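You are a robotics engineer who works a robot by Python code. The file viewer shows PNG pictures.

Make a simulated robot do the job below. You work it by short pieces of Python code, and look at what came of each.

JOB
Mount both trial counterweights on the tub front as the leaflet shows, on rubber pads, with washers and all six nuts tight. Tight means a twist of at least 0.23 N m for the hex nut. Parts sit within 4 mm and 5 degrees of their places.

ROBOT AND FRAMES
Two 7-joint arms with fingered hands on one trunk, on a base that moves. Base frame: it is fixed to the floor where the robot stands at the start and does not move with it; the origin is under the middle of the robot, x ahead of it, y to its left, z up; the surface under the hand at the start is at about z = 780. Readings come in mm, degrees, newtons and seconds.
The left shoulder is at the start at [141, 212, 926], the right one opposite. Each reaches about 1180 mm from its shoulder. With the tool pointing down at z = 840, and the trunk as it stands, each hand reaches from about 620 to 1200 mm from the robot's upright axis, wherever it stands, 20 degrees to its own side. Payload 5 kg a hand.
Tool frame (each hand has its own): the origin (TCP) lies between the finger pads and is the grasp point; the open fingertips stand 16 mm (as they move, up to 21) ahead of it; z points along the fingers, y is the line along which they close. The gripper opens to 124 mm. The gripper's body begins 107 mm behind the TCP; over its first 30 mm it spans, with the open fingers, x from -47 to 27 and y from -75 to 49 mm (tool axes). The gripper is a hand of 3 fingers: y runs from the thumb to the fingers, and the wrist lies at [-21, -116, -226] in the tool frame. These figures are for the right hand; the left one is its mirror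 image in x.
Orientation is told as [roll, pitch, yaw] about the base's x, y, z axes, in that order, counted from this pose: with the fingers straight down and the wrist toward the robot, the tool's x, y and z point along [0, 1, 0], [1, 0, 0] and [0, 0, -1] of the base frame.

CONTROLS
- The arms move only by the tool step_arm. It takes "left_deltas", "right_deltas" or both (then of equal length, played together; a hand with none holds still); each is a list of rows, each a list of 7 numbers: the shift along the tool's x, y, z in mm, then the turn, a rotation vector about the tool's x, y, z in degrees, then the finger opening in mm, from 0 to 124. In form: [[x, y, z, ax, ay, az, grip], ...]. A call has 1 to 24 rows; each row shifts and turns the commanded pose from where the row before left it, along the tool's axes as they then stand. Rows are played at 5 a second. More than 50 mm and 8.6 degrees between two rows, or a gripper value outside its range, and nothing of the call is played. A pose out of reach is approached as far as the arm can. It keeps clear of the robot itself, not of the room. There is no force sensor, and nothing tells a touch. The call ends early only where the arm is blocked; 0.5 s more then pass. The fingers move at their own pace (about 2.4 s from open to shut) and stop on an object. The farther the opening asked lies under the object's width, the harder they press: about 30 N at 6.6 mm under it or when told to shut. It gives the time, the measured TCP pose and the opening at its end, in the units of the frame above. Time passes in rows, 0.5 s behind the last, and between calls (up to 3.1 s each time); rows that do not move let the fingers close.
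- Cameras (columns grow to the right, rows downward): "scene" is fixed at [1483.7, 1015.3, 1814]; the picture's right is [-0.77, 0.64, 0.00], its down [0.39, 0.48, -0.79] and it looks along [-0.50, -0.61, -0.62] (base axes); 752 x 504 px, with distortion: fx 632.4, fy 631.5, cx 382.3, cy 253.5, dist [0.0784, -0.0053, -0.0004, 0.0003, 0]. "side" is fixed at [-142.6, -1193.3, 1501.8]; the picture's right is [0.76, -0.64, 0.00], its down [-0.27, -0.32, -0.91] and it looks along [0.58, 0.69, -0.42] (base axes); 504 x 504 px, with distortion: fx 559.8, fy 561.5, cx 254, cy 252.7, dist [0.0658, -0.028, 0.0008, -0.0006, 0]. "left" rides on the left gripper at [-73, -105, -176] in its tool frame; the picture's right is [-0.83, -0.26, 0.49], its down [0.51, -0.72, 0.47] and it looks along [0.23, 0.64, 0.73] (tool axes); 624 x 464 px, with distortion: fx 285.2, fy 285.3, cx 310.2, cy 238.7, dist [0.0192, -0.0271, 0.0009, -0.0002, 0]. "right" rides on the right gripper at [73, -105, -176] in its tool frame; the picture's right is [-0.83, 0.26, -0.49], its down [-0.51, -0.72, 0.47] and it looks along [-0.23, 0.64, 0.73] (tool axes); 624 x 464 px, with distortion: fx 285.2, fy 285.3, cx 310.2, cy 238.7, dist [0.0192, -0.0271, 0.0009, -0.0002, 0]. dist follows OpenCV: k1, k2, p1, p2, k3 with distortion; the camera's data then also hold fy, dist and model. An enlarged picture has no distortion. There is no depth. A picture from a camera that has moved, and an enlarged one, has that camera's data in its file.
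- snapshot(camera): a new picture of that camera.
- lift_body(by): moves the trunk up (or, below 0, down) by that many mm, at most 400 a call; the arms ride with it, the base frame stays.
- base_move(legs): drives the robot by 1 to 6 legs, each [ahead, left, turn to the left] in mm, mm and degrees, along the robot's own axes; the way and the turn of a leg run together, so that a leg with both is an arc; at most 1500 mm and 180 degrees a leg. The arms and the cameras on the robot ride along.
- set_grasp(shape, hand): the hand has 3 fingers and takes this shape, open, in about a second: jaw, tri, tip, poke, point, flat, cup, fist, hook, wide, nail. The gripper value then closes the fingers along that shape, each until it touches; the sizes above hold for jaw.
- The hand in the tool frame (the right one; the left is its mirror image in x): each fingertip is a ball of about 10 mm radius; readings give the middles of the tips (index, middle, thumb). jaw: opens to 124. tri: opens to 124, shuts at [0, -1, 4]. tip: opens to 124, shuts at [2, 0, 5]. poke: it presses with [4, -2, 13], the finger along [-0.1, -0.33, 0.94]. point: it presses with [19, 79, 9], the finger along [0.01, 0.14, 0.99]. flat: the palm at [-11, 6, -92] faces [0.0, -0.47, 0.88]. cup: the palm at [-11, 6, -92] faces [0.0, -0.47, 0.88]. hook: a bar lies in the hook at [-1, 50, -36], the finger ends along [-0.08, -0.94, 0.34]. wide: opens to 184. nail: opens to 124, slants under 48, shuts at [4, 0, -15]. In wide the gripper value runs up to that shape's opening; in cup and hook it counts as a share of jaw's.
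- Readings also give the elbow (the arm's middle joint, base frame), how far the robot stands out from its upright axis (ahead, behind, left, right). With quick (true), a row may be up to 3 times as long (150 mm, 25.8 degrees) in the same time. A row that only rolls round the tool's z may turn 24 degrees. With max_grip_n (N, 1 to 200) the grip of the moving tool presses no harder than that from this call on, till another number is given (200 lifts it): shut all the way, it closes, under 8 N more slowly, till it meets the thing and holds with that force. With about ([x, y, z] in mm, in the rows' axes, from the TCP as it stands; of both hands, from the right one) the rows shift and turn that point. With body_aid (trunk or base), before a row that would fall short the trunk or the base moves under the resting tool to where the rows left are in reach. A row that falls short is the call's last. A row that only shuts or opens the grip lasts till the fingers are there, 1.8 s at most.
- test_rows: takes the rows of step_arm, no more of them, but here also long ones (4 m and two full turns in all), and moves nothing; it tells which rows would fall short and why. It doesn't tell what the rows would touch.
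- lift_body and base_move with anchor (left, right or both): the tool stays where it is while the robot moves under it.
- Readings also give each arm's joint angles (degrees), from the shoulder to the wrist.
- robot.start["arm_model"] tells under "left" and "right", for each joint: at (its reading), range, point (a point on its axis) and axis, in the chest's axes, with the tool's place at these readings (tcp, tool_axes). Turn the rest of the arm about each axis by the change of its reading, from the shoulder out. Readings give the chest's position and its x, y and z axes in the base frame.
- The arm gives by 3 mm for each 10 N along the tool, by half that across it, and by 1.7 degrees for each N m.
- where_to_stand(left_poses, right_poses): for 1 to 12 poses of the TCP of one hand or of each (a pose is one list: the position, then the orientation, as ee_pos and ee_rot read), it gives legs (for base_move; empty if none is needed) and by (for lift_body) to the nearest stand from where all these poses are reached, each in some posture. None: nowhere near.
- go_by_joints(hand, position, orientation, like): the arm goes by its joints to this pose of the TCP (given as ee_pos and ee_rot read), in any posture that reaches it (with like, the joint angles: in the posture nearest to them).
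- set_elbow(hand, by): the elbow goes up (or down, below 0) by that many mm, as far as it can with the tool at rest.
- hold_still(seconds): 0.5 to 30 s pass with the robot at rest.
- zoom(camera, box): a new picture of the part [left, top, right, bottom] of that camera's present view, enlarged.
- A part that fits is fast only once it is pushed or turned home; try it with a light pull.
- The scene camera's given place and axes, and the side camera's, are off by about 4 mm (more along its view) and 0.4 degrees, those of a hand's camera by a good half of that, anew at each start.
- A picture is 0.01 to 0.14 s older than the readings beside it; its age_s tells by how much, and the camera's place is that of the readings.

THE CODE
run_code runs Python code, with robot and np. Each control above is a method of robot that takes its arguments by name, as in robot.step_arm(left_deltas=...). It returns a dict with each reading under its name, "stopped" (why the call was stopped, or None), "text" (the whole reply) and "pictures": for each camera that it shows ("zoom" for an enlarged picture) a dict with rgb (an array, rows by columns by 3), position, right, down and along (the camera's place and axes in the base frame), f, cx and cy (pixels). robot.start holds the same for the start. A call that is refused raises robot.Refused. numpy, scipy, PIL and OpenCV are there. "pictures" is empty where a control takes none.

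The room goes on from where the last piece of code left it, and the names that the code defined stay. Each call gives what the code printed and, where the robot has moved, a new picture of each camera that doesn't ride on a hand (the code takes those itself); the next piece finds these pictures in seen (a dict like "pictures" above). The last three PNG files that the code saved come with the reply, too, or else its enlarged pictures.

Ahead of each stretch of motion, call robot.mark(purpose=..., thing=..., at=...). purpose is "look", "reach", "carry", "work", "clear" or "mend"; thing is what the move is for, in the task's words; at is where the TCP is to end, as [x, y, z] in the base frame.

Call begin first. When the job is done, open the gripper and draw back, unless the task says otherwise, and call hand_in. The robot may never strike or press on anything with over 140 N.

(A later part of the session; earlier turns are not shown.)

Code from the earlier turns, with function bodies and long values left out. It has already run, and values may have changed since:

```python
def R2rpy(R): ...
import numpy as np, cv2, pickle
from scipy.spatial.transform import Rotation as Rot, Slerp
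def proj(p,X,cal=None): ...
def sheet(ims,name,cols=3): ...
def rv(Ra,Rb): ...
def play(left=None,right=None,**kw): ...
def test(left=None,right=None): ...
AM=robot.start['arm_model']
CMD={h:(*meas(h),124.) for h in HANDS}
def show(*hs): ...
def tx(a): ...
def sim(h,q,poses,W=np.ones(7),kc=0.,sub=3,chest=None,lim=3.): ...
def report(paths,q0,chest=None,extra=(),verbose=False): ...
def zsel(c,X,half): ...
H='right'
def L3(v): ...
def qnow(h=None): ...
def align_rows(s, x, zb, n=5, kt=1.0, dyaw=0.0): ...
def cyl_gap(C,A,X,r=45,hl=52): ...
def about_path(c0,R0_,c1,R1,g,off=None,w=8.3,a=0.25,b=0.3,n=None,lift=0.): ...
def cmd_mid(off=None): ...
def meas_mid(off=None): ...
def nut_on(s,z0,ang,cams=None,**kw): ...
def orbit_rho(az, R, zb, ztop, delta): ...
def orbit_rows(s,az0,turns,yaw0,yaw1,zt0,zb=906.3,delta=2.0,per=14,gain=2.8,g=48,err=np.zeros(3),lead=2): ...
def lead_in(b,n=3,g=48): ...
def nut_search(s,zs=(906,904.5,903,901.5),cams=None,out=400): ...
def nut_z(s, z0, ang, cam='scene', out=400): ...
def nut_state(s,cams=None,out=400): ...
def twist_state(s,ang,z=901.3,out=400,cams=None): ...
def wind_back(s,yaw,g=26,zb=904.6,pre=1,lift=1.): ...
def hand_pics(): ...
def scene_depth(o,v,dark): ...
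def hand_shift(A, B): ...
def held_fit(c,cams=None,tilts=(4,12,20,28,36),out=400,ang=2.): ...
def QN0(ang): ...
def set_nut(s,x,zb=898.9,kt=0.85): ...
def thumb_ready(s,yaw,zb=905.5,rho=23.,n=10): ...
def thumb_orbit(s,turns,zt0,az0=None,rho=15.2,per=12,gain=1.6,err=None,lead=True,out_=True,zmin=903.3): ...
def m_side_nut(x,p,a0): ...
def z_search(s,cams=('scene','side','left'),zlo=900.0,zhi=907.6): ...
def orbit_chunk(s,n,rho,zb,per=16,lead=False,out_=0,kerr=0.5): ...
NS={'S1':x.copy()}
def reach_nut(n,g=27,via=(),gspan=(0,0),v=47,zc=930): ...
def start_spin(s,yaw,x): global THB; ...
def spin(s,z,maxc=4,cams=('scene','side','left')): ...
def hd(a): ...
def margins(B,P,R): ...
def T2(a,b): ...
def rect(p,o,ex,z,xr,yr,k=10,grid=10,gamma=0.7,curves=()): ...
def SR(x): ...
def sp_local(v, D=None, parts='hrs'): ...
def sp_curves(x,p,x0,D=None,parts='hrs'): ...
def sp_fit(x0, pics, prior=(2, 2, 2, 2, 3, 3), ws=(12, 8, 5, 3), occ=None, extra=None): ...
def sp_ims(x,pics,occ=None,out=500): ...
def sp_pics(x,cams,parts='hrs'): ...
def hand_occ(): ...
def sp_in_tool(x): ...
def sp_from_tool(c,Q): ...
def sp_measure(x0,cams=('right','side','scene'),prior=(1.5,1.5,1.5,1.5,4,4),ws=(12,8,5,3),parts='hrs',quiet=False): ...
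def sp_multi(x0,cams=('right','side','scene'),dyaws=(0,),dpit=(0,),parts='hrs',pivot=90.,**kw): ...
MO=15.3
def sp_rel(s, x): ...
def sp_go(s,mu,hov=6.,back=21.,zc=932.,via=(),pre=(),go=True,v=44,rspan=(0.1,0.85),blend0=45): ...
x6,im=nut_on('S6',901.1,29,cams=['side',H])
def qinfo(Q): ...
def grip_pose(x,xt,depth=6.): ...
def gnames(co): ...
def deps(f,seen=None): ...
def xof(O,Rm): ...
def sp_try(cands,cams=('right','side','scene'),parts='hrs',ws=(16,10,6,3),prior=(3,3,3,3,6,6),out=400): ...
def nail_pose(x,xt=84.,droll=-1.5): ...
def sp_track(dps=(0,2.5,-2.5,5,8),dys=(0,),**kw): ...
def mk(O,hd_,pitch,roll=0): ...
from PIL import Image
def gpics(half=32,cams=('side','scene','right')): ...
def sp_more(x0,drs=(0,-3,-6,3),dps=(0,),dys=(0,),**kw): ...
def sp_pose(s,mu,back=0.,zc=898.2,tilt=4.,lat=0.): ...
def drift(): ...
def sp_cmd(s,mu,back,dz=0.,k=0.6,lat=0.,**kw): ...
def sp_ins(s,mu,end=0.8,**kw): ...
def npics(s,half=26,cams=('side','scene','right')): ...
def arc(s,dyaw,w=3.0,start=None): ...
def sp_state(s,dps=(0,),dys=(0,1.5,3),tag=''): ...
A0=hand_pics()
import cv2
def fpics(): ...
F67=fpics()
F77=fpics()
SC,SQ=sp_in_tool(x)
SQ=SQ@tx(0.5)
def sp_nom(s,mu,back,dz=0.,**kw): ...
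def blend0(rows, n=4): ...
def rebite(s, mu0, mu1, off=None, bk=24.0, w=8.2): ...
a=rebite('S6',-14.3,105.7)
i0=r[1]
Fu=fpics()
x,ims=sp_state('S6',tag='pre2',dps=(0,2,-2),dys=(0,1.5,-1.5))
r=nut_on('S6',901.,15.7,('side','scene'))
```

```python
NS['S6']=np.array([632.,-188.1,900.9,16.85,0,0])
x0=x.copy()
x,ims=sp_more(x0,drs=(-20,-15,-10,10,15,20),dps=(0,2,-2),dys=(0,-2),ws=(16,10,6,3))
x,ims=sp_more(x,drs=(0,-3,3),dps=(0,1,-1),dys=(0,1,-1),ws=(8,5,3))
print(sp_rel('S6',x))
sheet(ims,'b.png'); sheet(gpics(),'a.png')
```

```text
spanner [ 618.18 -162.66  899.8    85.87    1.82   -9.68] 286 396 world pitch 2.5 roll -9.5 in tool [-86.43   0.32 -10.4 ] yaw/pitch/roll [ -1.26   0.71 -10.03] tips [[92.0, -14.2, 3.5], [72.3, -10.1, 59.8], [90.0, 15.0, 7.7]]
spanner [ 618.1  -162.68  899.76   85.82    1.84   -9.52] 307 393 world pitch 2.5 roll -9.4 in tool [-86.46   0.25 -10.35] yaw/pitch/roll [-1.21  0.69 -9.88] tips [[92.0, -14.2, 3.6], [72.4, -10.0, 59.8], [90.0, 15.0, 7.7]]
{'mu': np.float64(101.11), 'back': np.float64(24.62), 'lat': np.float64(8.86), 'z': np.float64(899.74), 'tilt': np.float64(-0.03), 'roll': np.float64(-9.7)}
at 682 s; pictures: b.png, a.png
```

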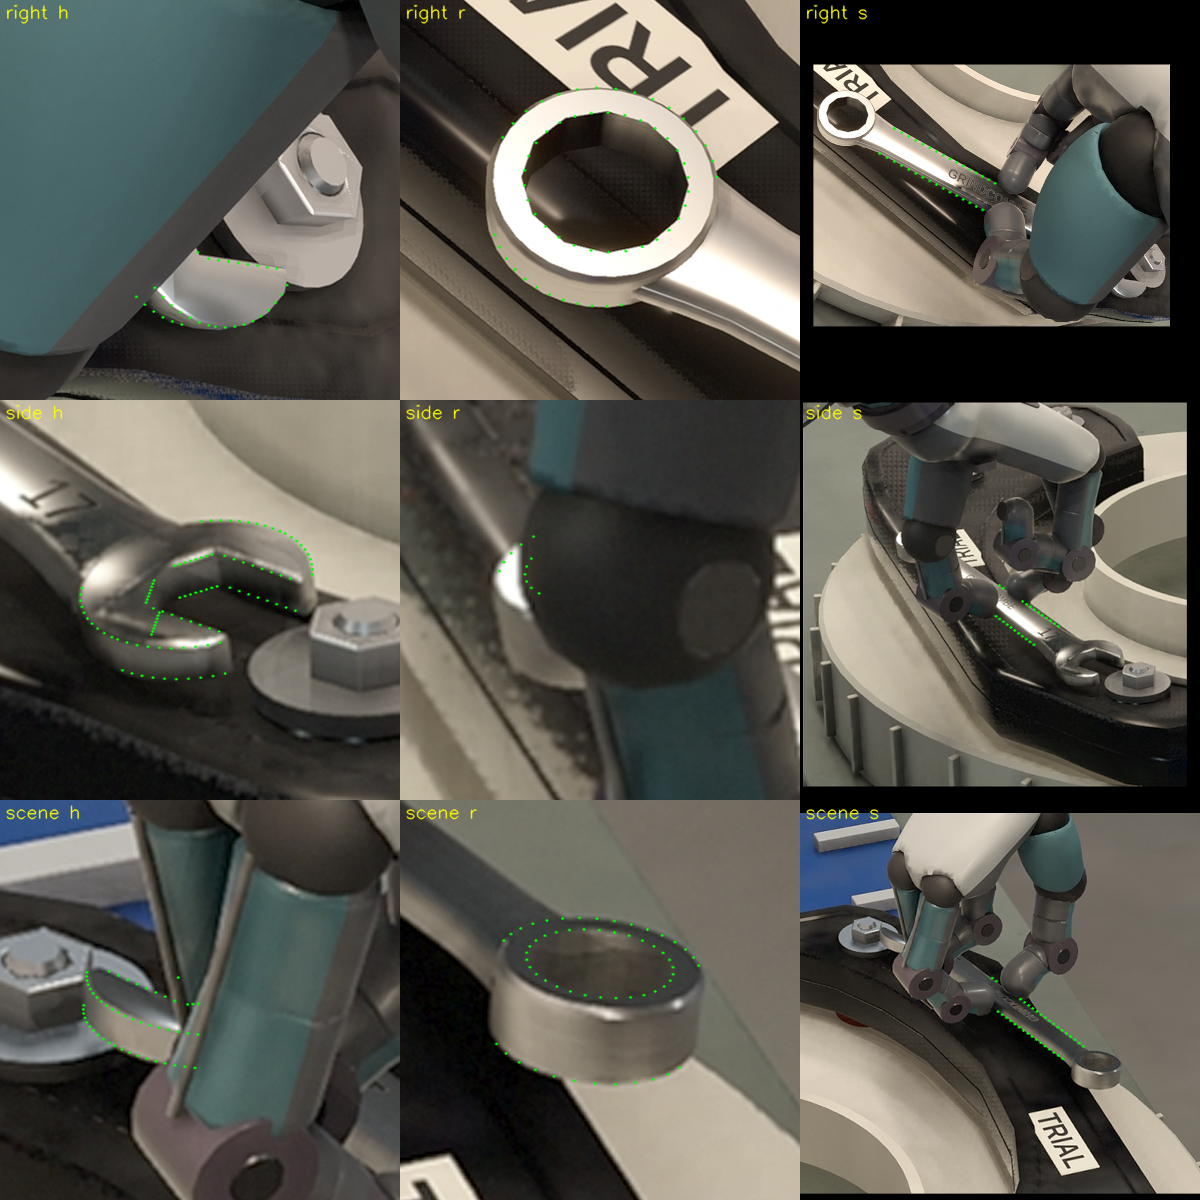

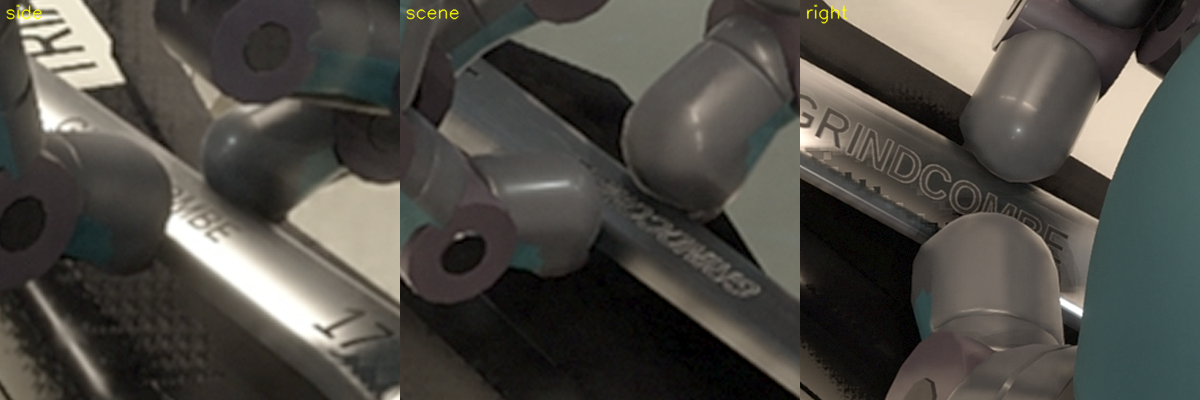

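```python
SC,SQ=sp_in_tool(x); SQ=SQ@tx(0.5)
def to_pose(tp,n,start=None):
    p0,Ra,g=start or CMD[H]; p1,Rb,g1=tp; w_=Rot.from_matrix(Rb@Ra.T).as_rotvec(); o=[]
    h0=p0+Ra@SC; h1=p1+Rb@SC
    for u in np.linspace(0,1,n+1)[1:]:
        u=0.4*u+0.6*(0.5-0.5*np.cos(np.pi*u)); Ru=Rot.from_rotvec(u*w_).as_matrix()@Ra; o.append((h0+(h1-h0)*u-Ru@SC,Ru,g1))
    return o
a=to_pose(sp_cmd('S6',106.8,22.5,1.5),4); print(report({H:a},{H:qnow()}))
robot.mark(purpose='carry',thing='spanner',at=L3(a[-1][0])); play(right=a); show(H)
x,ims=sp_state('S6',tag='pre2b',dps=(0,2,-2),dys=(0,1.5,-1.5))
Fu=fpics()
sheet(ims,'b.png')
```

```text
| right margin 15 (j4) room 167 dq 6.0 err 0.0 end [129, 71, -116, 124, 70, -52, 41]
right p [622.6 -76.4 896.3] rpy [ 4.5 10.6  1. ] dp [ 0.4   0.16 -0.63] dr [-0.08  0.1   0.07] g 5.9 tips [[5.4, 12.7, -14.0], [-12.0, -3.3, -70.4], [3.2, -17.8, -14.3]] q [128, 71, -115, 124, 70, -52, 41] elb [178.0, -323.0, 1247.0]
stop 246 t 683.6 chest [196.1, 360.1, 1242.2] base [142.7, 379.4, -18.7]
spanner [ 625.49 -163.3   899.12   91.99    4.12    1.79] 344 448 world pitch 4.2 roll 1.6 in tool [-86.39   0.81  -9.83] yaw/pitch/roll [-1.64  0.56 -8.86] tips [[91.4, -15.1, 2.8], [73.9, -7.5, 60.9], [90.0, 15.0, 7.7]]
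S6 pre2b {'mu': 107.27, 'back': 22.62, 'lat': -1.02, 'z': 898.88, 'tilt': 4.47, 'roll': 0.48} mu cmd 106.80 lag 0.47 drift tool [0.11 0.51 0.56] rot [ 0.11 -0.09 -0.05] tips [[5.4, 12.7, -14.0], [3.2, -17.8, -14.3]] g 5.9
at 684 s; pictures: scene, side, b.png
```

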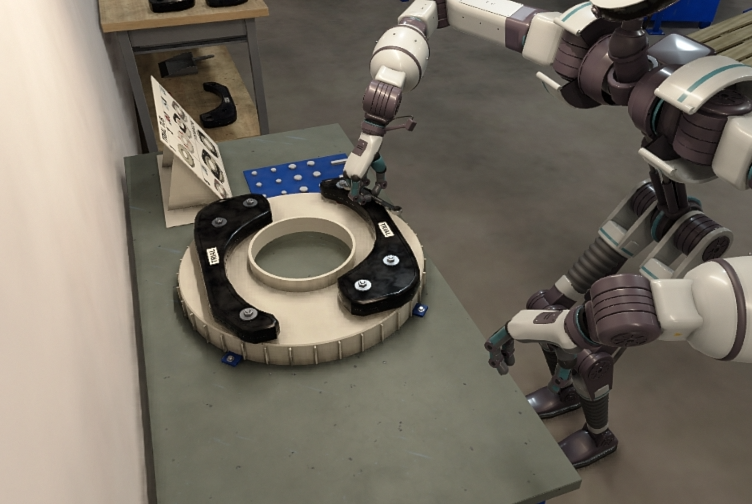

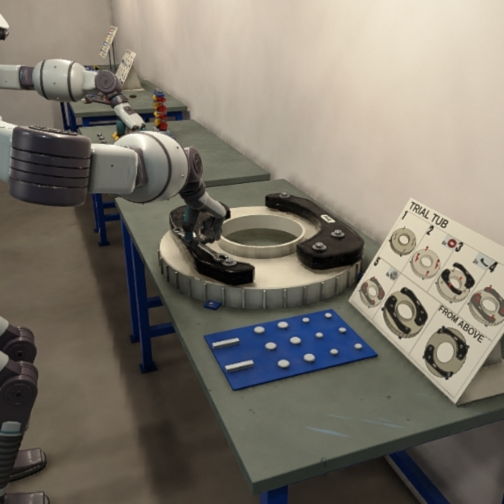

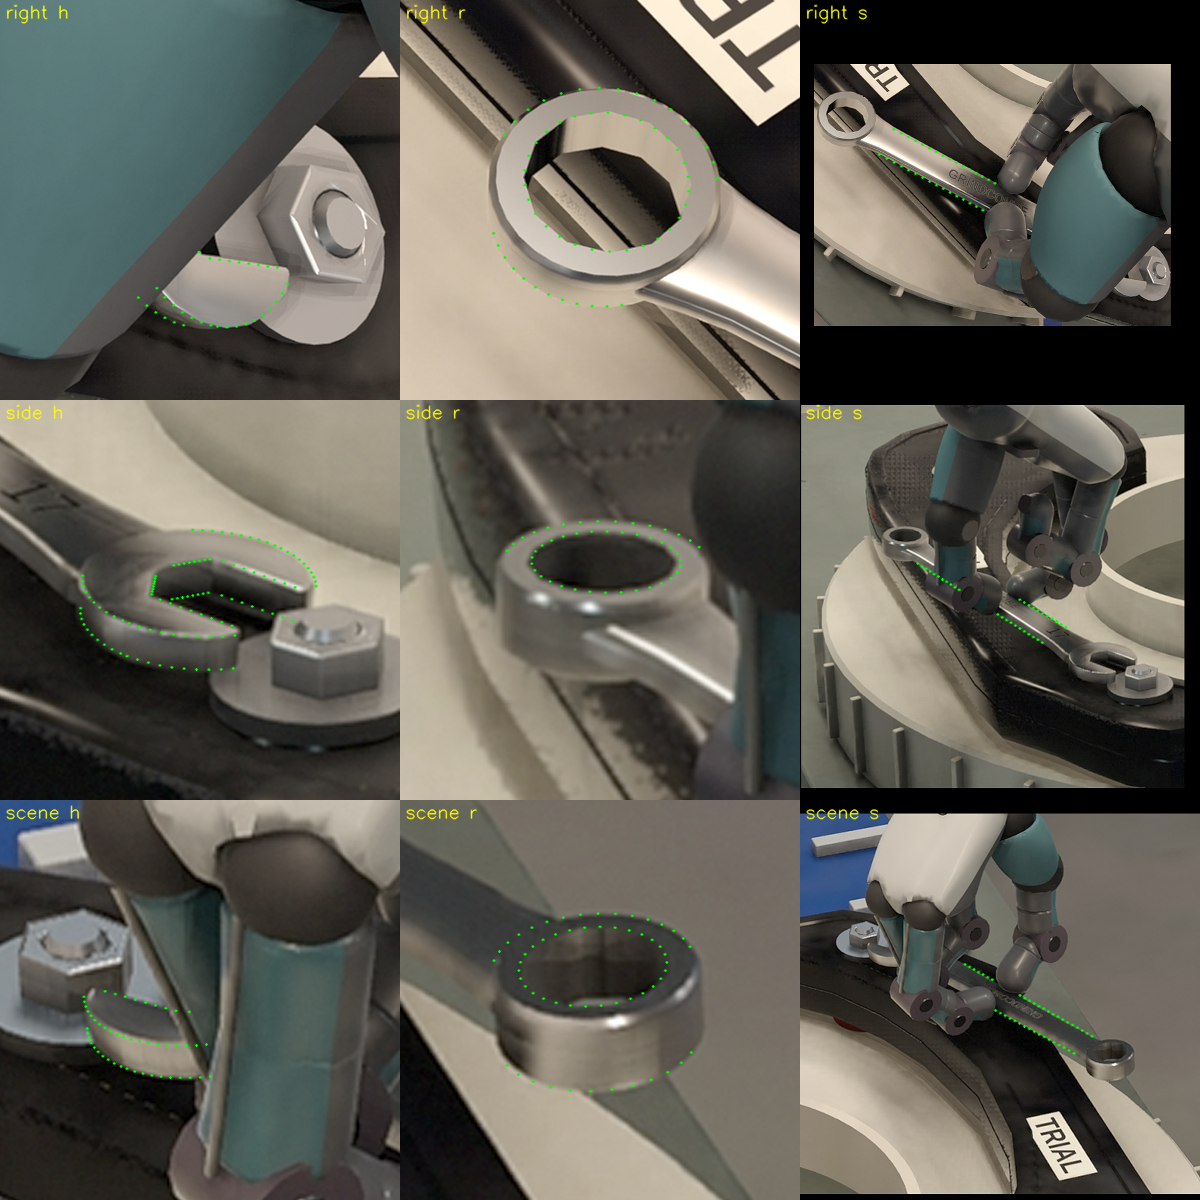

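```python
SC,SQ=sp_in_tool(x); SQ=SQ@tx(0.3)
def sp_ins(s,mu,end=0.8,dz0=0.3,**kw):
    return [sp_cmd(s,mu,b,dz,**kw) for b,dz in ((19.5,dz0),(13.5,0),(7.5,0),(3,0),(end,0))]
a=sp_ins('S6',106.85); b=arc('S6',-14,w=4,start=a[-1])
robot.mark(purpose='work',thing='hex nut',at=L3(b[-1][0])); play(right=a+b); show(H)
x,ims=sp_state('S6',tag='2:-14',dys=(0,1.5,-1.5))
F2=fpics()
Image.fromarray(np.vstack([np.hstack([F[k]['rgb'] for k in 'fr']) for F in (Fu,F2)])).save('a.png')
sheet(ims[:1]+ims[3:4]+ims[6:7]+npics('S6'),'b.png')
```

```text
right p [650.8 -99.3 895. ] rpy [  4.4   9.5 -13.3] dp [ 0.2   0.29 -0.44] dr [ 0.11 -0.2   0.16] g 5.6 tips [[5.4, 12.7, -14.0], [-12.0, -3.3, -70.4], [3.0, -16.5, -14.9]] q [126, 70, -114, 122, 63, -55, 58] elb [191.0, -323.0, 1250.0]
stop 247 t 685.9 chest [196.5, 360.2, 1242.8] base [142.7, 379.4, -18.7]
spanner [ 632.22 -184.61  897.49   77.93    4.53    1.48] 246 340 world pitch 4.1 roll 2.4 in tool [-86.88   1.18  -9.37] yaw/pitch/roll [-1.84  0.54 -6.96] tips [[91.8, -15.0, 3.7], [74.4, -5.4, 61.5], [90.3, 13.9, 8.1]]
S6 2:-14 {'mu': 93.18, 'back': 0.48, 'lat': -0.29, 'z': 897.25, 'tilt': 4.6, 'roll': 1.22} mu cmd 92.81 lag 0.37 drift tool [0.3  0.19 0.43] rot [-0.16  0.13 -0.2 ] tips [[5.4, 12.7, -14.0], [3.0, -16.5, -14.9]] g 5.6
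at 686 s; pictures: scene, side, a.png, b.png
```

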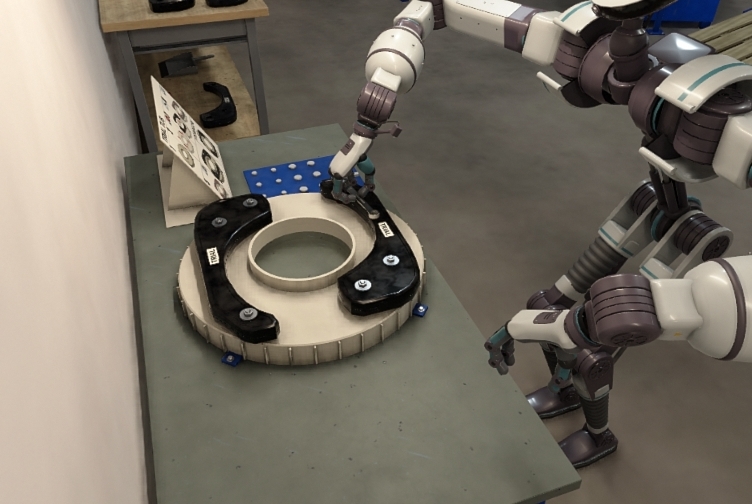

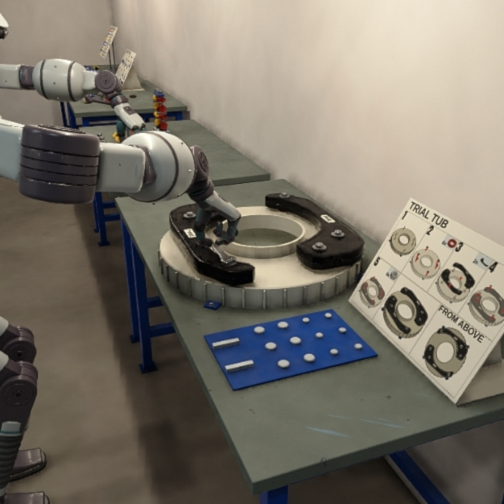

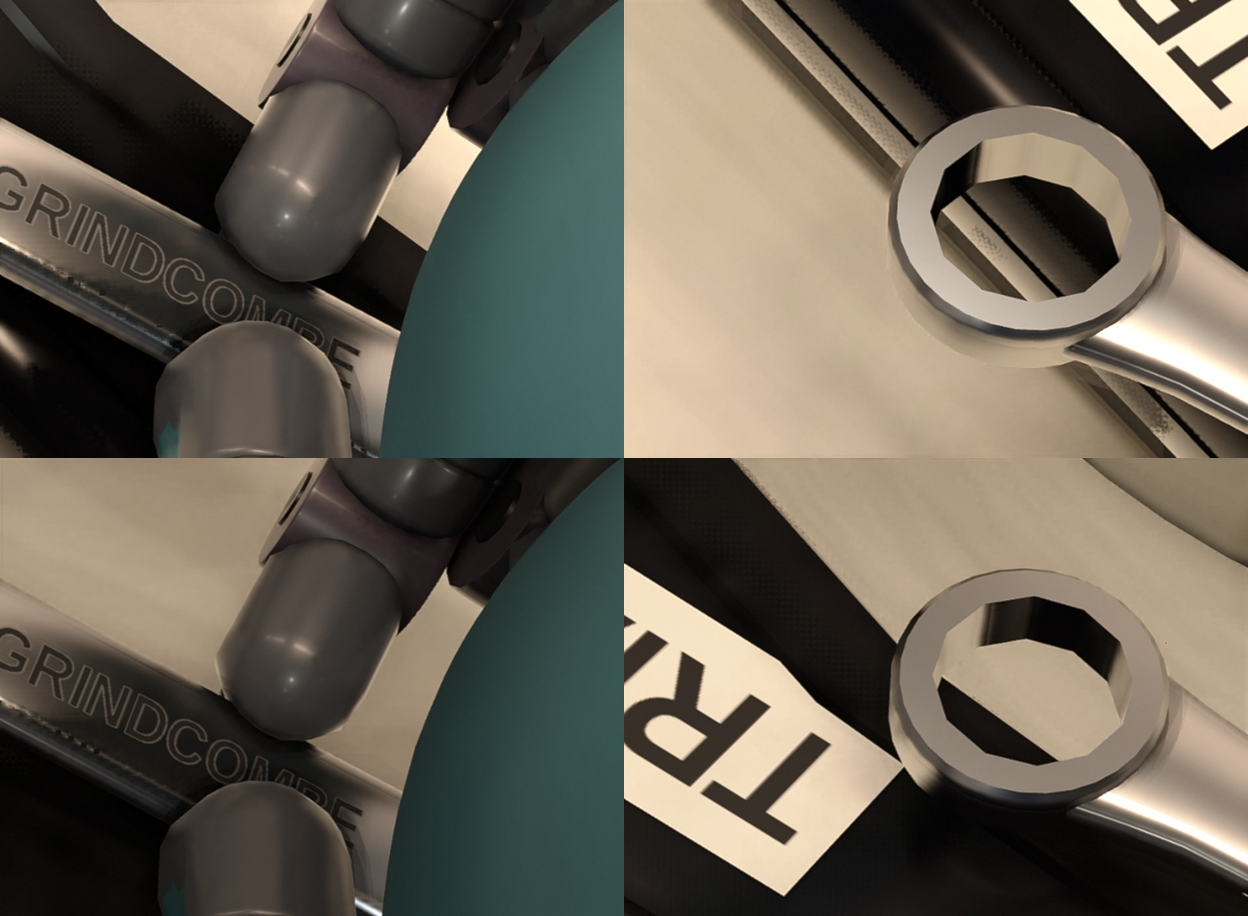

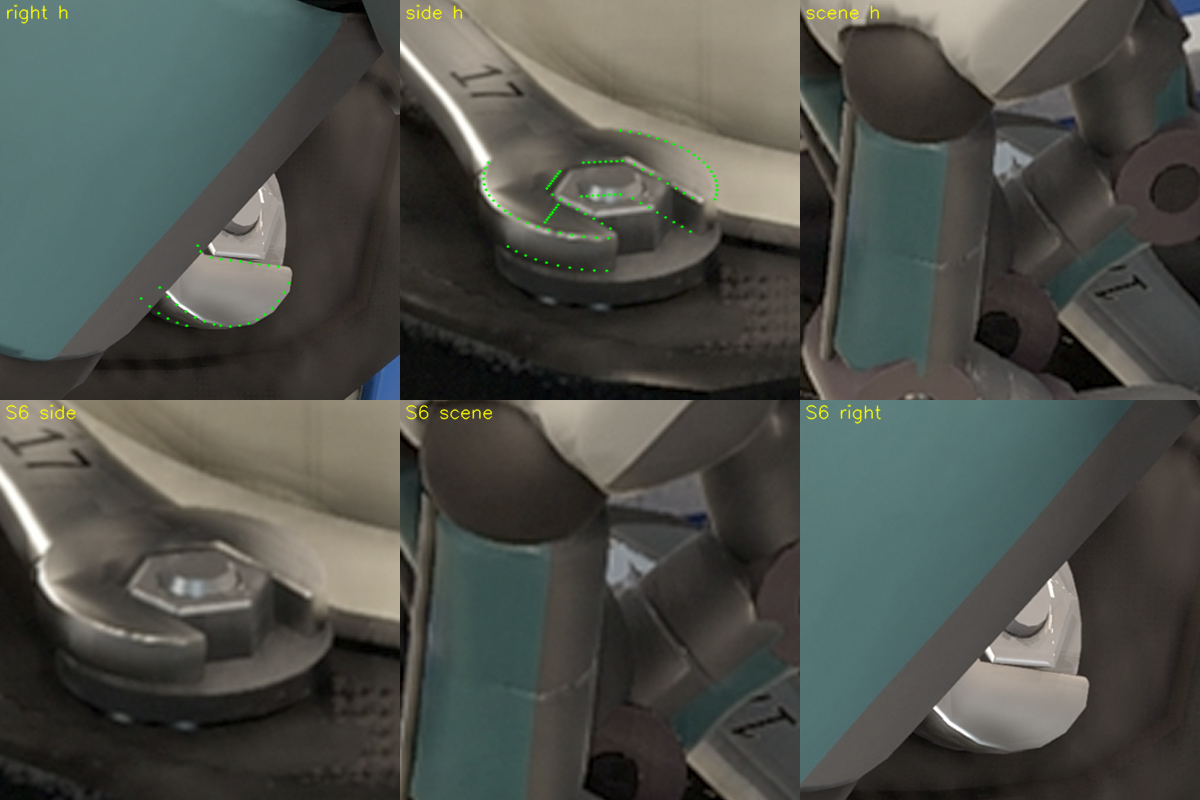

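```python
import os,glob
fs=sorted(glob.glob('*_zoom.png'),key=lambda f:int(f.split('_')[0])); print(len(fs),fs[-3:],os.getcwd())
im=Image.open(fs[-1]); print(im.info)
```

```text
0 [] /workdir/runs/start0
Traceback (most recent call last):
  File "code278", line 3, in <module>
    im=Image.open(fs[-1]); print(im.info)
                  ~~^^^^
IndexError: list index out of range
at 686 s; pictures: none, as the robot has not moved
```

```python
print(sorted(os.listdir('.'))[:40])
print([ (type(u), getattr(u,'shape',None) or getattr(u,'size',None)) for u in i0])
r_=r[1]; print([getattr(u,'shape',None) or getattr(u,'size',None) for u in r_])
print([k for k in A0] if isinstance(A0,dict) else type(A0))
for k,p in (A0.items() if isinstance(A0,dict) else enumerate(A0)):
    try: print(k,p['rgb'].shape,p['f'],proj(p,np.array([632,-188,893.])))
    except Exception as e: print(k,type(p),e)
```

```text
['.link', '.mark', '.new', '.shown', 'a.png', 'b.png', 'c.png', 'l.png', 'leaf.png', 'lib1.py', 'lib10.py', 'lib11.py', 'lib12.py', 'lib13.py', 'lib14.py', 'lib2.py', 'lib3.py', 'lib4.py', 'lib5.py', 'lib6.py', 'lib7.py', 'lib8.py', 'lib9.py', 'now.json', 'pics', 'printed.txt', 'r.png', 'right.png', 'scene.png', 'side.png']
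[(<class 'numpy.ndarray'>, (400, 400, 3)), (<class 'numpy.ndarray'>, (400, 400, 3))]
[(400, 400, 3), (400, 400, 3)]
['P', 'R', 'cmd', 'base', 'hand']
P <class 'numpy.ndarray'> only integers, slices (`:`), ellipsis (`...`), numpy.newaxis (`None`) and integer or boolean arrays are valid indices
R <class 'numpy.ndarray'> only integers, slices (`:`), ellipsis (`...`), numpy.newaxis (`None`) and integer or boolean arrays are valid indices
cmd <class 'tuple'> tuple indices must be integers or slices, not str
base (464, 624, 3) 285.2 [404.94 338.42]
hand <class 'list'> list indices must be integers or slices, not str
at 686 s; pictures: none, as the robot has not moved
```

```python
fs=sorted(glob.glob('pics/*_zoom.png'),key=lambda f:int(os.path.basename(f).split('_')[0])); print(len(fs),fs[-3:])
im=Image.open(fs[-1]); print(im.info)
```

```text
1758 ['pics/3031_zoom.png', 'pics/3032_zoom.png', 'pics/3033_zoom.png']
{}
at 686 s; pictures: none, as the robot has not moved
```

```python
X6=np.r_[632.,-188.,898.]
pz=zsel('side',X6,26*1.3); ref=pz['rgb']; print(ref.shape,pz['f'])
cand=[]
for f in fs[-260:]:
    im=np.array(Image.open(f).convert('RGB'))
    if im.shape!=ref.shape: continue
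    h=im.shape[0]; d=np.abs(im[int(h*.8):].astype(float)-ref[int(h*.8):]).mean()
    cand.append((round(d,1),f))
print(sorted(cand)[:16])
```

```text
(504, 504, 3) 3361.2
[(np.float64(0.8), 'pics/3022_zoom.png'), (np.float64(0.8), 'pics/3031_zoom.png'), (np.float64(2.1), 'pics/2822_zoom.png'), (np.float64(2.1), 'pics/2829_zoom.png'), (np.float64(2.1), 'pics/2836_zoom.png'), (np.float64(2.6), 'pics/2861_zoom.png'), (np.float64(3.4), 'pics/2878_zoom.png'), (np.float64(4.5), 'pics/2896_zoom.png'), (np.float64(5.6), 'pics/2913_zoom.png'), (np.float64(6.8), 'pics/2934_zoom.png'), (np.float64(7.0), 'pics/2976_zoom.png'), (np.float64(8.9), 'pics/2789_zoom.png'), (np.float64(8.9), 'pics/2871_zoom.png'), (np.float64(10.0), 'pics/2953_zoom.png'), (np.float64(10.1), 'pics/2906_zoom.png'), (np.float64(10.8), 'pics/2925_zoom.png')]
at 686 s; pictures: 3035_zoom.png
```

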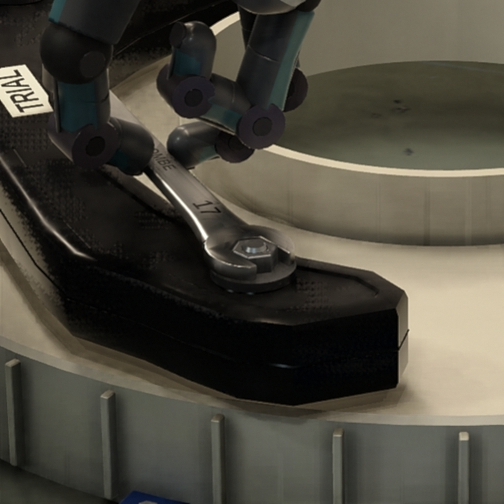

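```python
def reg(A,B,box):
    x0,y0,x1,y1=box
    f=lambda I:cv2.GaussianBlur(np.sqrt(I.astype(np.float32).mean(2)),(0,0),0.8)
    a=f(A)[y0:y1,x0:x1]; b=f(B)
    W=np.array([[1,0,x0],[0,1,y0]],np.float32)
    cc,W=cv2.findTransformECC(a,b,W,cv2.MOTION_TRANSLATION,(3,100,1e-5),None,1)
    return np.round([W[0,2]-x0,W[1,2]-y0,cc],2)
A=np.array(Image.open('pics/2829_zoom.png').convert('RGB'))
for f in ['2836','2861','2878','2896','2913','2934','2976','3031']:
    B=np.array(Image.open('pics/%s_zoom.png'%f).convert('RGB')); o=[]
    for nm,bx in dict(washer=(215,278,292,298),weight=(370,275,420,395),rib=(322,420,480,460)).items():
        try: o.append((nm,reg(A,B,bx).tolist()))
        except Exception as e: o.append((nm,None))
    print(f,o)
print('mm/px',np.linalg.norm(X6-pz['position'])/pz['f'])
```

```text
2836 [('washer', [0.05, 0.01, 1.0]), ('weight', [0.01, -0.0, 1.0]), ('rib', [-0.0, 0.01, 1.0])]
2861 [('washer', [-0.12, 0.06, 1.0]), ('weight', [0.08, -0.04, 1.0]), ('rib', [0.02, 0.01, 1.0])]
2878 [('washer', [-0.23, 0.09, 0.99]), ('weight', [0.18, -0.27, 1.0]), ('rib', [0.02, 0.06, 1.0])]
2896 [('washer', [-0.29, 0.17, 0.96]), ('weight', [0.38, -0.16, 0.99]), ('rib', [0.04, 0.05, 1.0])]
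2913 [('washer', [-0.25, 0.51, 0.87]), ('weight', [0.69, -0.2, 0.99]), ('rib', [0.02, 0.01, 0.99])]
2934 [('washer', [-0.23, 0.74, 0.84]), ('weight', [0.93, -0.08, 0.99]), ('rib', [-0.02, -0.04, 0.97])]
2976 [('washer', [0.55, 6.61, 0.98]), ('weight', [0.95, 6.5, 1.0]), ('rib', [0.0, 6.19, 0.99])]
3031 [('washer', [1.23, 0.43, 0.93]), ('weight', [1.03, 0.38, 1.0]), ('rib', [-0.03, -0.01, 1.0])]
mm/px 0.41813067449092695
at 686 s; pictures: none, as the robot has not moved
```

```python
def wreg():
    B=zsel('side',X6,26*1.3)['rgb']; o=[]
    for nm,bx in dict(washer=(215,278,292,298),weight=(370,275,420,395),wtop=(330,255,410,300),wbot=(250,385,400,415),rib=(322,420,480,460)).items():
        try: o.append((nm,reg(A,B,bx).tolist()))
        except Exception as e: o.append((nm,None))
    print(o)
wreg()
a=arc('S6',-25,w=5.5); robot.mark(purpose='work',thing='hex nut',at=L3(a[-1][0])); play(right=a); show(H)
x,ims=sp_state('S6',tag='2:-39',dys=(0,1.5,-1.5)); wreg()
F3=fpics()
Image.fromarray(np.vstack([np.hstack([F[k]['rgb'] for k in 'fr']) for F in (F2,F3)])).save('a.png')
sheet(ims[:1]+ims[3:4]+ims[6:7]+npics('S6'),'b.png')
```

```text
[('washer', [1.2, 0.46, 0.93]), ('weight', [1.02, 0.37, 1.0]), ('wtop', [1.58, 0.47, 0.99]), ('wbot', [0.92, 0.36, 1.0]), ('rib', [-0.01, -0.03, 1.0])]
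right p [ 685.1 -114.4  893.7] rpy [  4.2   9.5 -38.2] dp [-1.18  1.33 -1.79] dr [-0.13 -0.1   0.36] g 5.4 tips [[5.4, 12.7, -14.0], [-12.0, -3.3, -70.4], [3.9, -18.2, -14.7]] q [126, 64, -113, 119, 58, -66, 86] elb [235.0, -317.0, 1253.0]
stop 248 t 687.4 chest [196.2, 360.4, 1242.3] base [142.7, 379.4, -18.7]
spanner [ 632.95 -185.03  897.59   53.69    3.66   -1.26] 267 377 world pitch 3.7 roll 1.2 in tool [-87.23   1.99 -10.7 ] yaw/pitch/roll [-2.42  0.86 -8.19] tips [[92.0, -15.1, 2.6], [74.5, -6.5, 60.5], [91.8, 15.4, 7.6]]
S6 2:-39 {'mu': 68.99, 'back': 0.22, 'lat': 0.33, 'z': 897.39, 'tilt': 3.87, 'roll': 0.14} mu cmd 67.81 lag 1.18 drift tool [ 0.16 -1.43  2.07] rot [-0.14 -0.1  -0.36] tips [[5.4, 12.7, -14.0], [3.9, -18.2, -14.7]] g 5.4
[('washer', [1.03, 0.46, 0.99]), ('weight', [1.05, 0.41, 1.0]), ('wtop', [1.29, 0.59, 1.0]), ('wbot', [1.09, 0.44, 1.0]), ('rib', [0.01, -0.0, 1.0])]
at 687 s; pictures: scene, side, a.png, b.png
```

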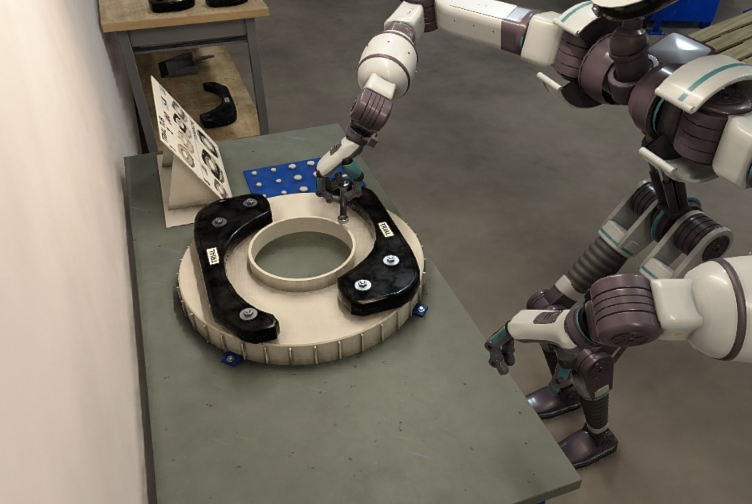

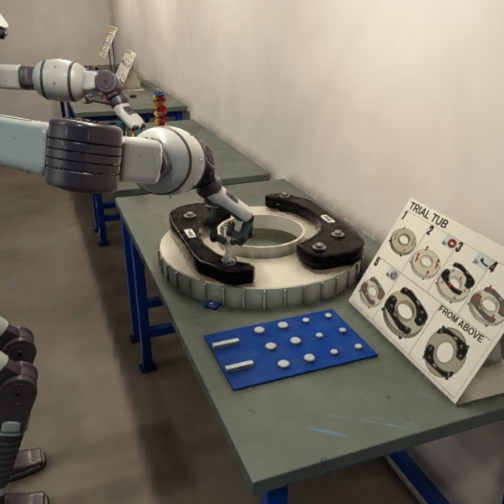

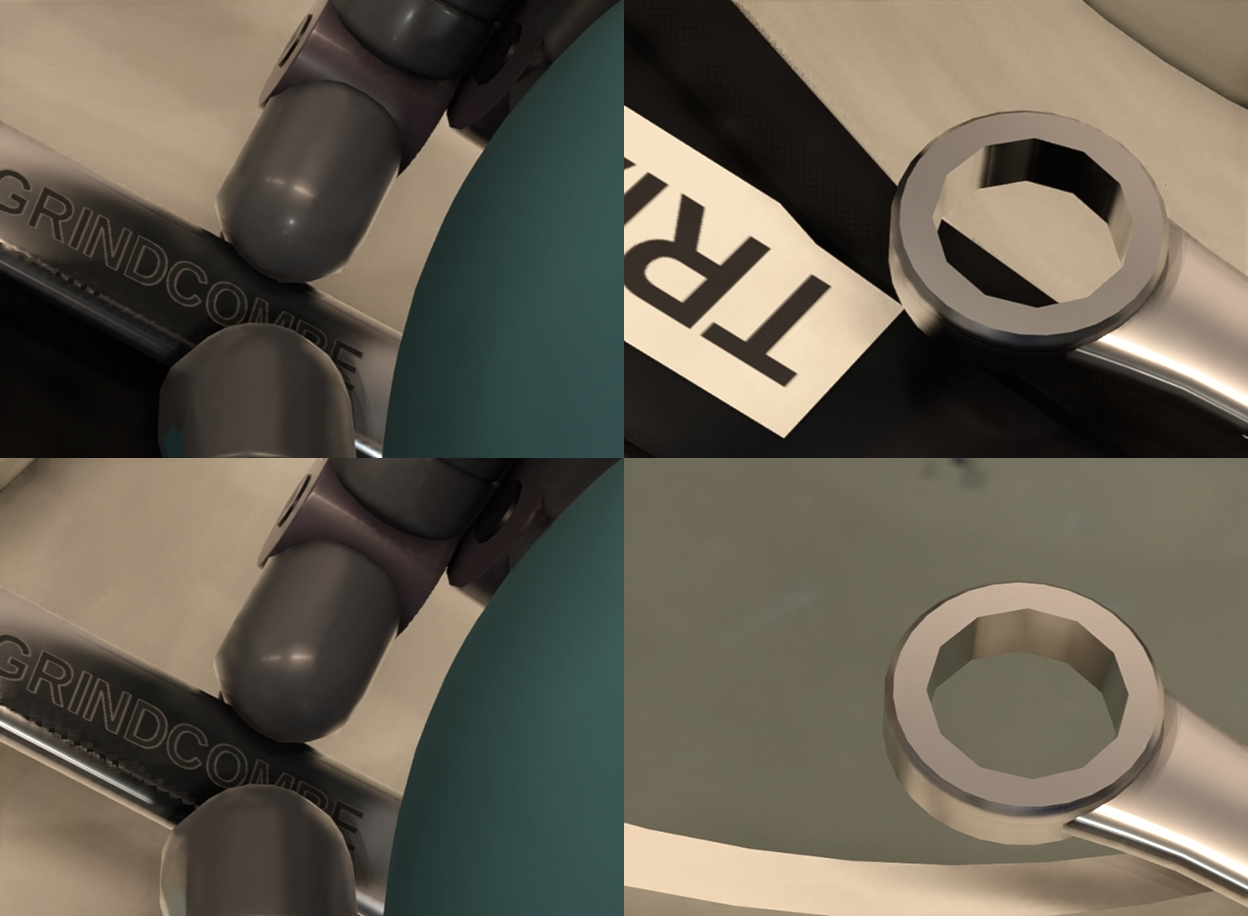

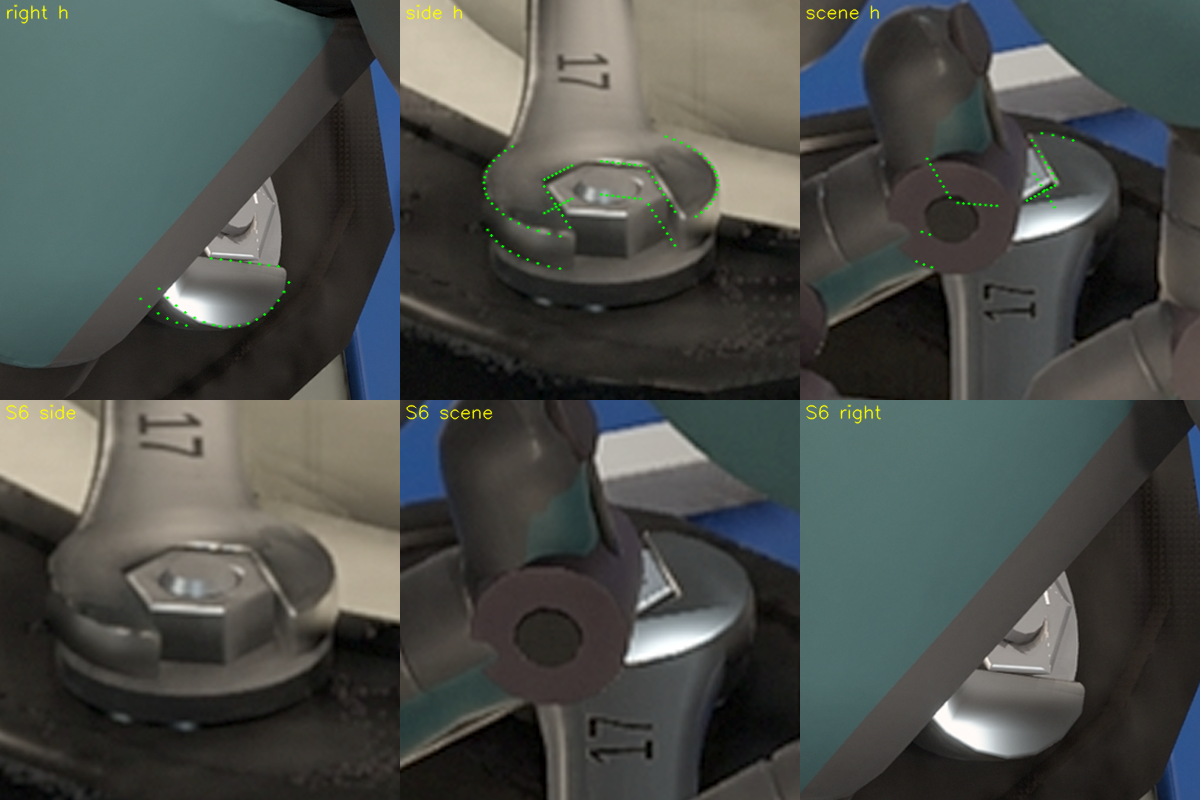

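```python
a=arc('S6',-10,w=3.5); robot.mark(purpose='work',thing='hex nut',at=L3(a[-1][0])); play(right=a); show(H)
x,ims=sp_state('S6',tag='2:-49',dys=(0,1.5,3)); wreg()
F4=fpics()
Image.fromarray(np.vstack([np.hstack([F[k]['rgb'] for k in 'fr']) for F in (F3,F4)])).save('a.png')
sheet(ims[:1]+ims[3:4]+ims[6:7]+npics('S6'),'b.png')
```

```text
right p [ 697.2 -124.4  894.4] rpy [  4.3   9.7 -48.1] dp [-0.86  1.84 -1.07] dr [ 0.09 -0.04  0.46] g 5.3 tips [[6.2, 10.6, -13.6], [-12.0, -3.3, -70.4], [3.9, -18.2, -14.7]] q [125, 62, -112, 117, 57, -70, 94] elb [254.0, -311.0, 1251.0]
stop 249 t 688.6 chest [196.3, 360.6, 1242.3] base [142.7, 379.4, -18.7]
spanner [ 633.77 -185.05  897.1    44.37    4.5    -1.6 ] 245 372 world pitch 4.3 roll 2.1 in tool [-87.22   2.25  -9.74] yaw/pitch/roll [-3.03  0.49 -7.38] tips [[92.8, -13.8, 2.9], [74.9, -6.3, 61.0], [92.0, 14.7, 7.7]]
S6 2:-49 {'mu': 59.64, 'back': 0.53, 'lat': 0.13, 'z': 896.86, 'tilt': 4.7, 'roll': 0.89} mu cmd 57.81 lag 1.83 drift tool [ 0.49 -1.74  1.42] rot [ 0.07  0.02 -0.46] tips [[6.2, 10.6, -13.6], [3.9, -18.2, -14.7]] g 5.3
[('washer', [0.84, 0.52, 0.99]), ('weight', [1.11, 0.41, 1.0]), ('wtop', [1.24, 0.4, 1.0]), ('wbot', [1.2, 0.44, 1.0]), ('rib', [0.01, 0.02, 1.0])]
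at 689 s; pictures: scene, side, a.png, b.png
```

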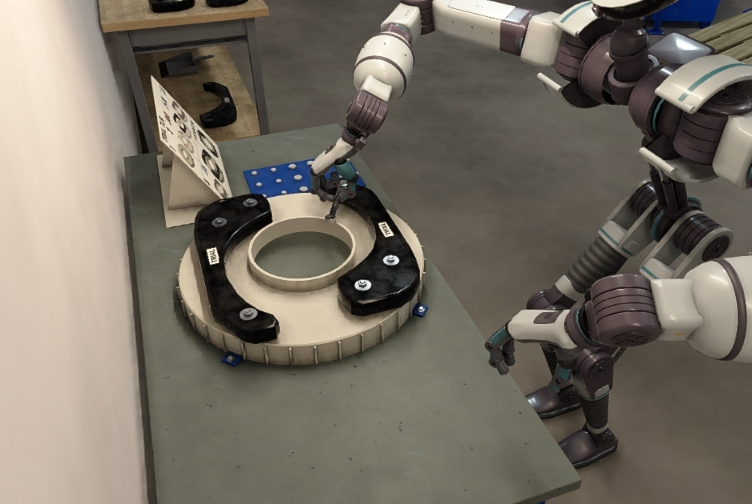

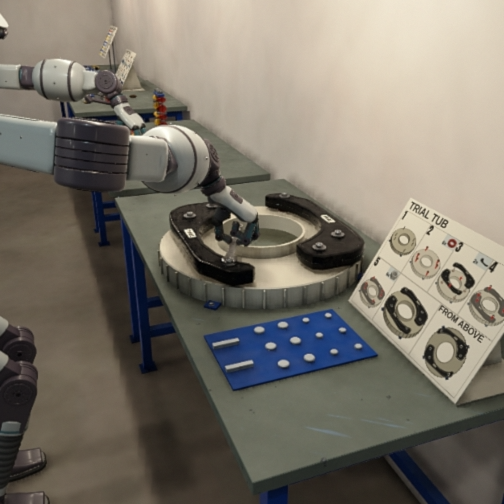

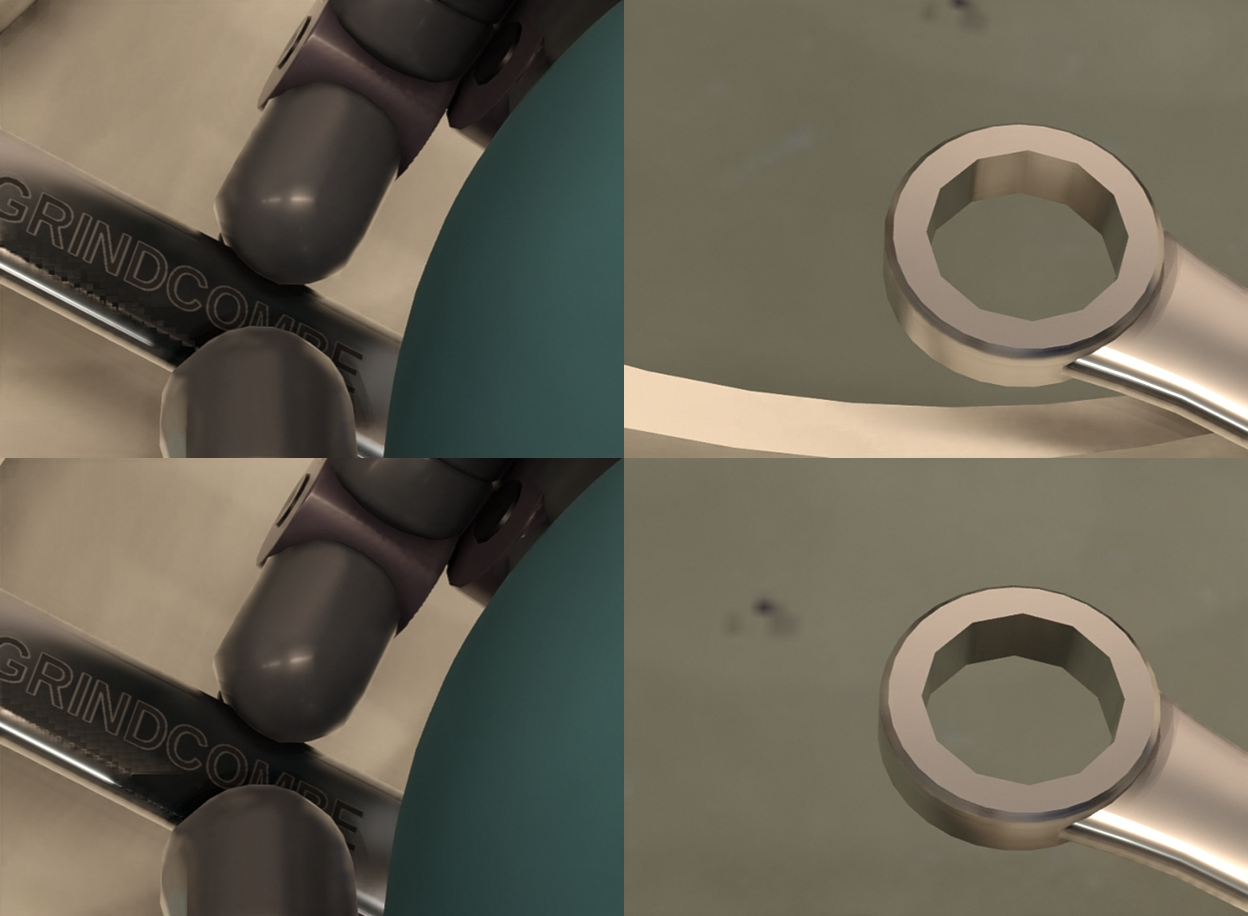

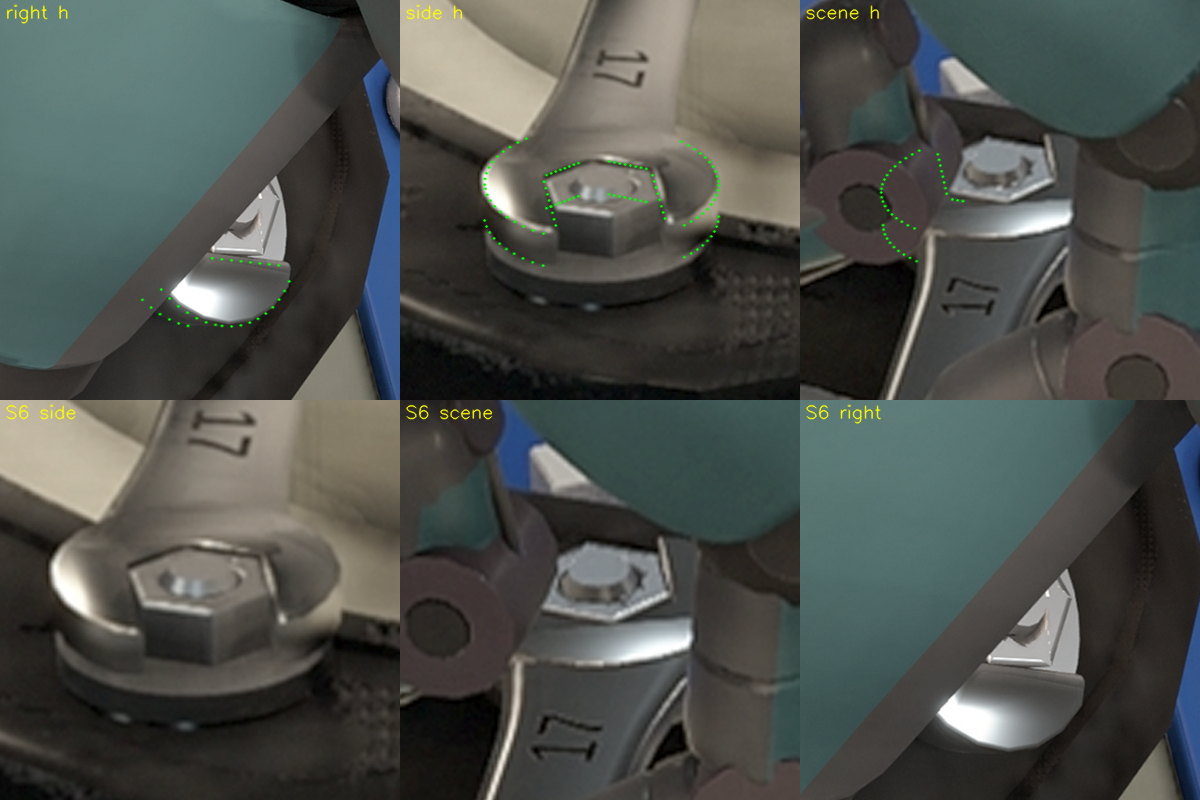

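```python
SC0,SQ0=SC.copy(),SQ.copy()
SC,SQ=sp_in_tool(x); SQ=SQ@tx(0.3)
SC=(SC+SC0)/2; SQ=Rot.from_matrix([SQ,SQ0]).mean().as_matrix(); print(SC,qinfo(SQ))
for s,mus in dict(S4=(164.5,224.5),S5=(122.4,182.4),S1=(145.3,205.3),S2=(168.7,108.7),S3=(129.6,189.6)).items():
    for mu in mus:
        tp=sp_nom(s,mu,0); a=to_pose((tp[0]+[0,0,0],tp[1],0.),24)
        o=sim(H,qnow(),a); q=o[-1][0]; rg=np.array(AM[H]['range'])
        b=arc(s,-140,w=4,start=tp); o2=sim(H,q,b); out=[]
        for pz,u in list(zip(b,o2))[::3]:
            m=np.minimum(u[0]-rg[:,0],rg[:,1]-u[0]); Rs=pz[1]@SQ; mm=Rs@hd(MO)
            out.append('%d:%d(j%d)%s'%(np.degrees(np.arctan2(mm[1],mm[0])),m.min(),m.argmin()+1,'!' if u[2]>1 else ''))
        print(s,mu,'err %.1f'%o[-1][2],q.round().astype(int).tolist(),' '.join(out))
print(rg)
```

```text
[-86.8    1.53  -9.78] [-2.34  0.53 -7.82]
S4 164.5 err 0.0 [126, 40, -113, 120, 89, -44, 3] 162:23(j4) 154:22(j4) 144:22(j4) 132:22(j4) 119:23(j4) 104:25(j4) 89:28(j4) 74:31(j4) 60:29(j6) 48:24(j6) 37:20(j6) 28:17(j6)
S4 224.5 err 0.0 [121, 40, -107, 107, 117, -71, -77] -137:36(j4) -145:34(j4) -155:31(j4) -167:28(j4) 179:26(j4) 164:23(j4) 149:22(j4) 134:22(j4) 120:23(j4) 108:24(j4) 97:26(j4) 88:28(j4)
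S5 122.4 err 0.0 [122, 24, -108, 105, 68, -53, 57] 120:39(j3) 112:39(j3) 102:39(j3) 90:40(j3) 76:38(j2) 62:35(j6) 47:29(j6) 32:24(j6) 18:19(j6) 6:15(j6) -4:12(j6) -13:9(j7)
S5 182.4 err 0.0 [119, 32, -104, 101, 107, -53, -32] -179:42(j3) 172:40(j3) 162:38(j3) 150:35(j3) 136:34(j3) 122:35(j3) 107:35(j3) 92:36(j3) 78:36(j3) 66:35(j2) 55:34(j2) 46:32(j6)
S1 145.3 err 0.0 [113, 11, -96, 53, 102, -56, -17] 143:34(j2) 135:33(j2) 125:31(j2) 113:28(j2) 99:25(j2) 85:20(j2) 70:12(j2) 55:3(j3)! 41:6(j2)! 29:7(j4)! 18:6(j2)! 9:-198(j5)!
S1 205.3 err 0.0 [112, -1, -94, 18, 119, -91, -97] -156:20(j4) -164:28(j2) -174:31(j2) 173:33(j2) 159:34(j2) 145:33(j2) 130:31(j2) 115:28(j2) 101:24(j2) 89:20(j2) 78:15(j2) 69:11(j2)
S2 168.7 err 0.0 [113, 34, -95, 47, 121, -75, -72] 166:41(j6) 158:44(j5) 148:46(j5) 136:45(j3) 123:41(j3) 108:36(j3) 93:31(j3) 78:27(j3) 65:25(j3) 52:24(j3) 41:23(j3) 33:20(j4)
S2 108.7 err 0.0 [116, 35, -102, 61, 96, -51, 7] 106:44(j3) 98:42(j3) 88:40(j3) 76:38(j3) 63:36(j3) 48:35(j3) 33:21(j4) 18:7(j4)! 5:6(j4)! -7:6(j4)! -18:6(j4)! -26:7(j4)!
S3 129.6 err 0.0 [118, 51, -104, 79, 105, -51, -17] 127:42(j3) 119:40(j3) 109:38(j3) 97:35(j3) 84:33(j3) 69:32(j3) 54:31(j3) 39:30(j3) 25:30(j3) 13:30(j3) 2:31(j3) -5:31(j3)
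S3 189.6 err 0.0 [116, 46, -100, 59, 123, -83, -91] -172:33(j6) 179:38(j6) 169:41(j5) 157:43(j3) 144:41(j3) 129:37(j3) 114:32(j3) 99:28(j3) 85:25(j3) 73:23(j3) 62:22(j3) 54:22(j3)
[[ -66.  170.]
 [ -23.  147.]
 [-147.  147.]
 [   2.  144.]
 [-164.  164.]
 [-115.  115.]
 [-172.  172.]]
at 689 s; pictures: none, as the robot has not moved
```

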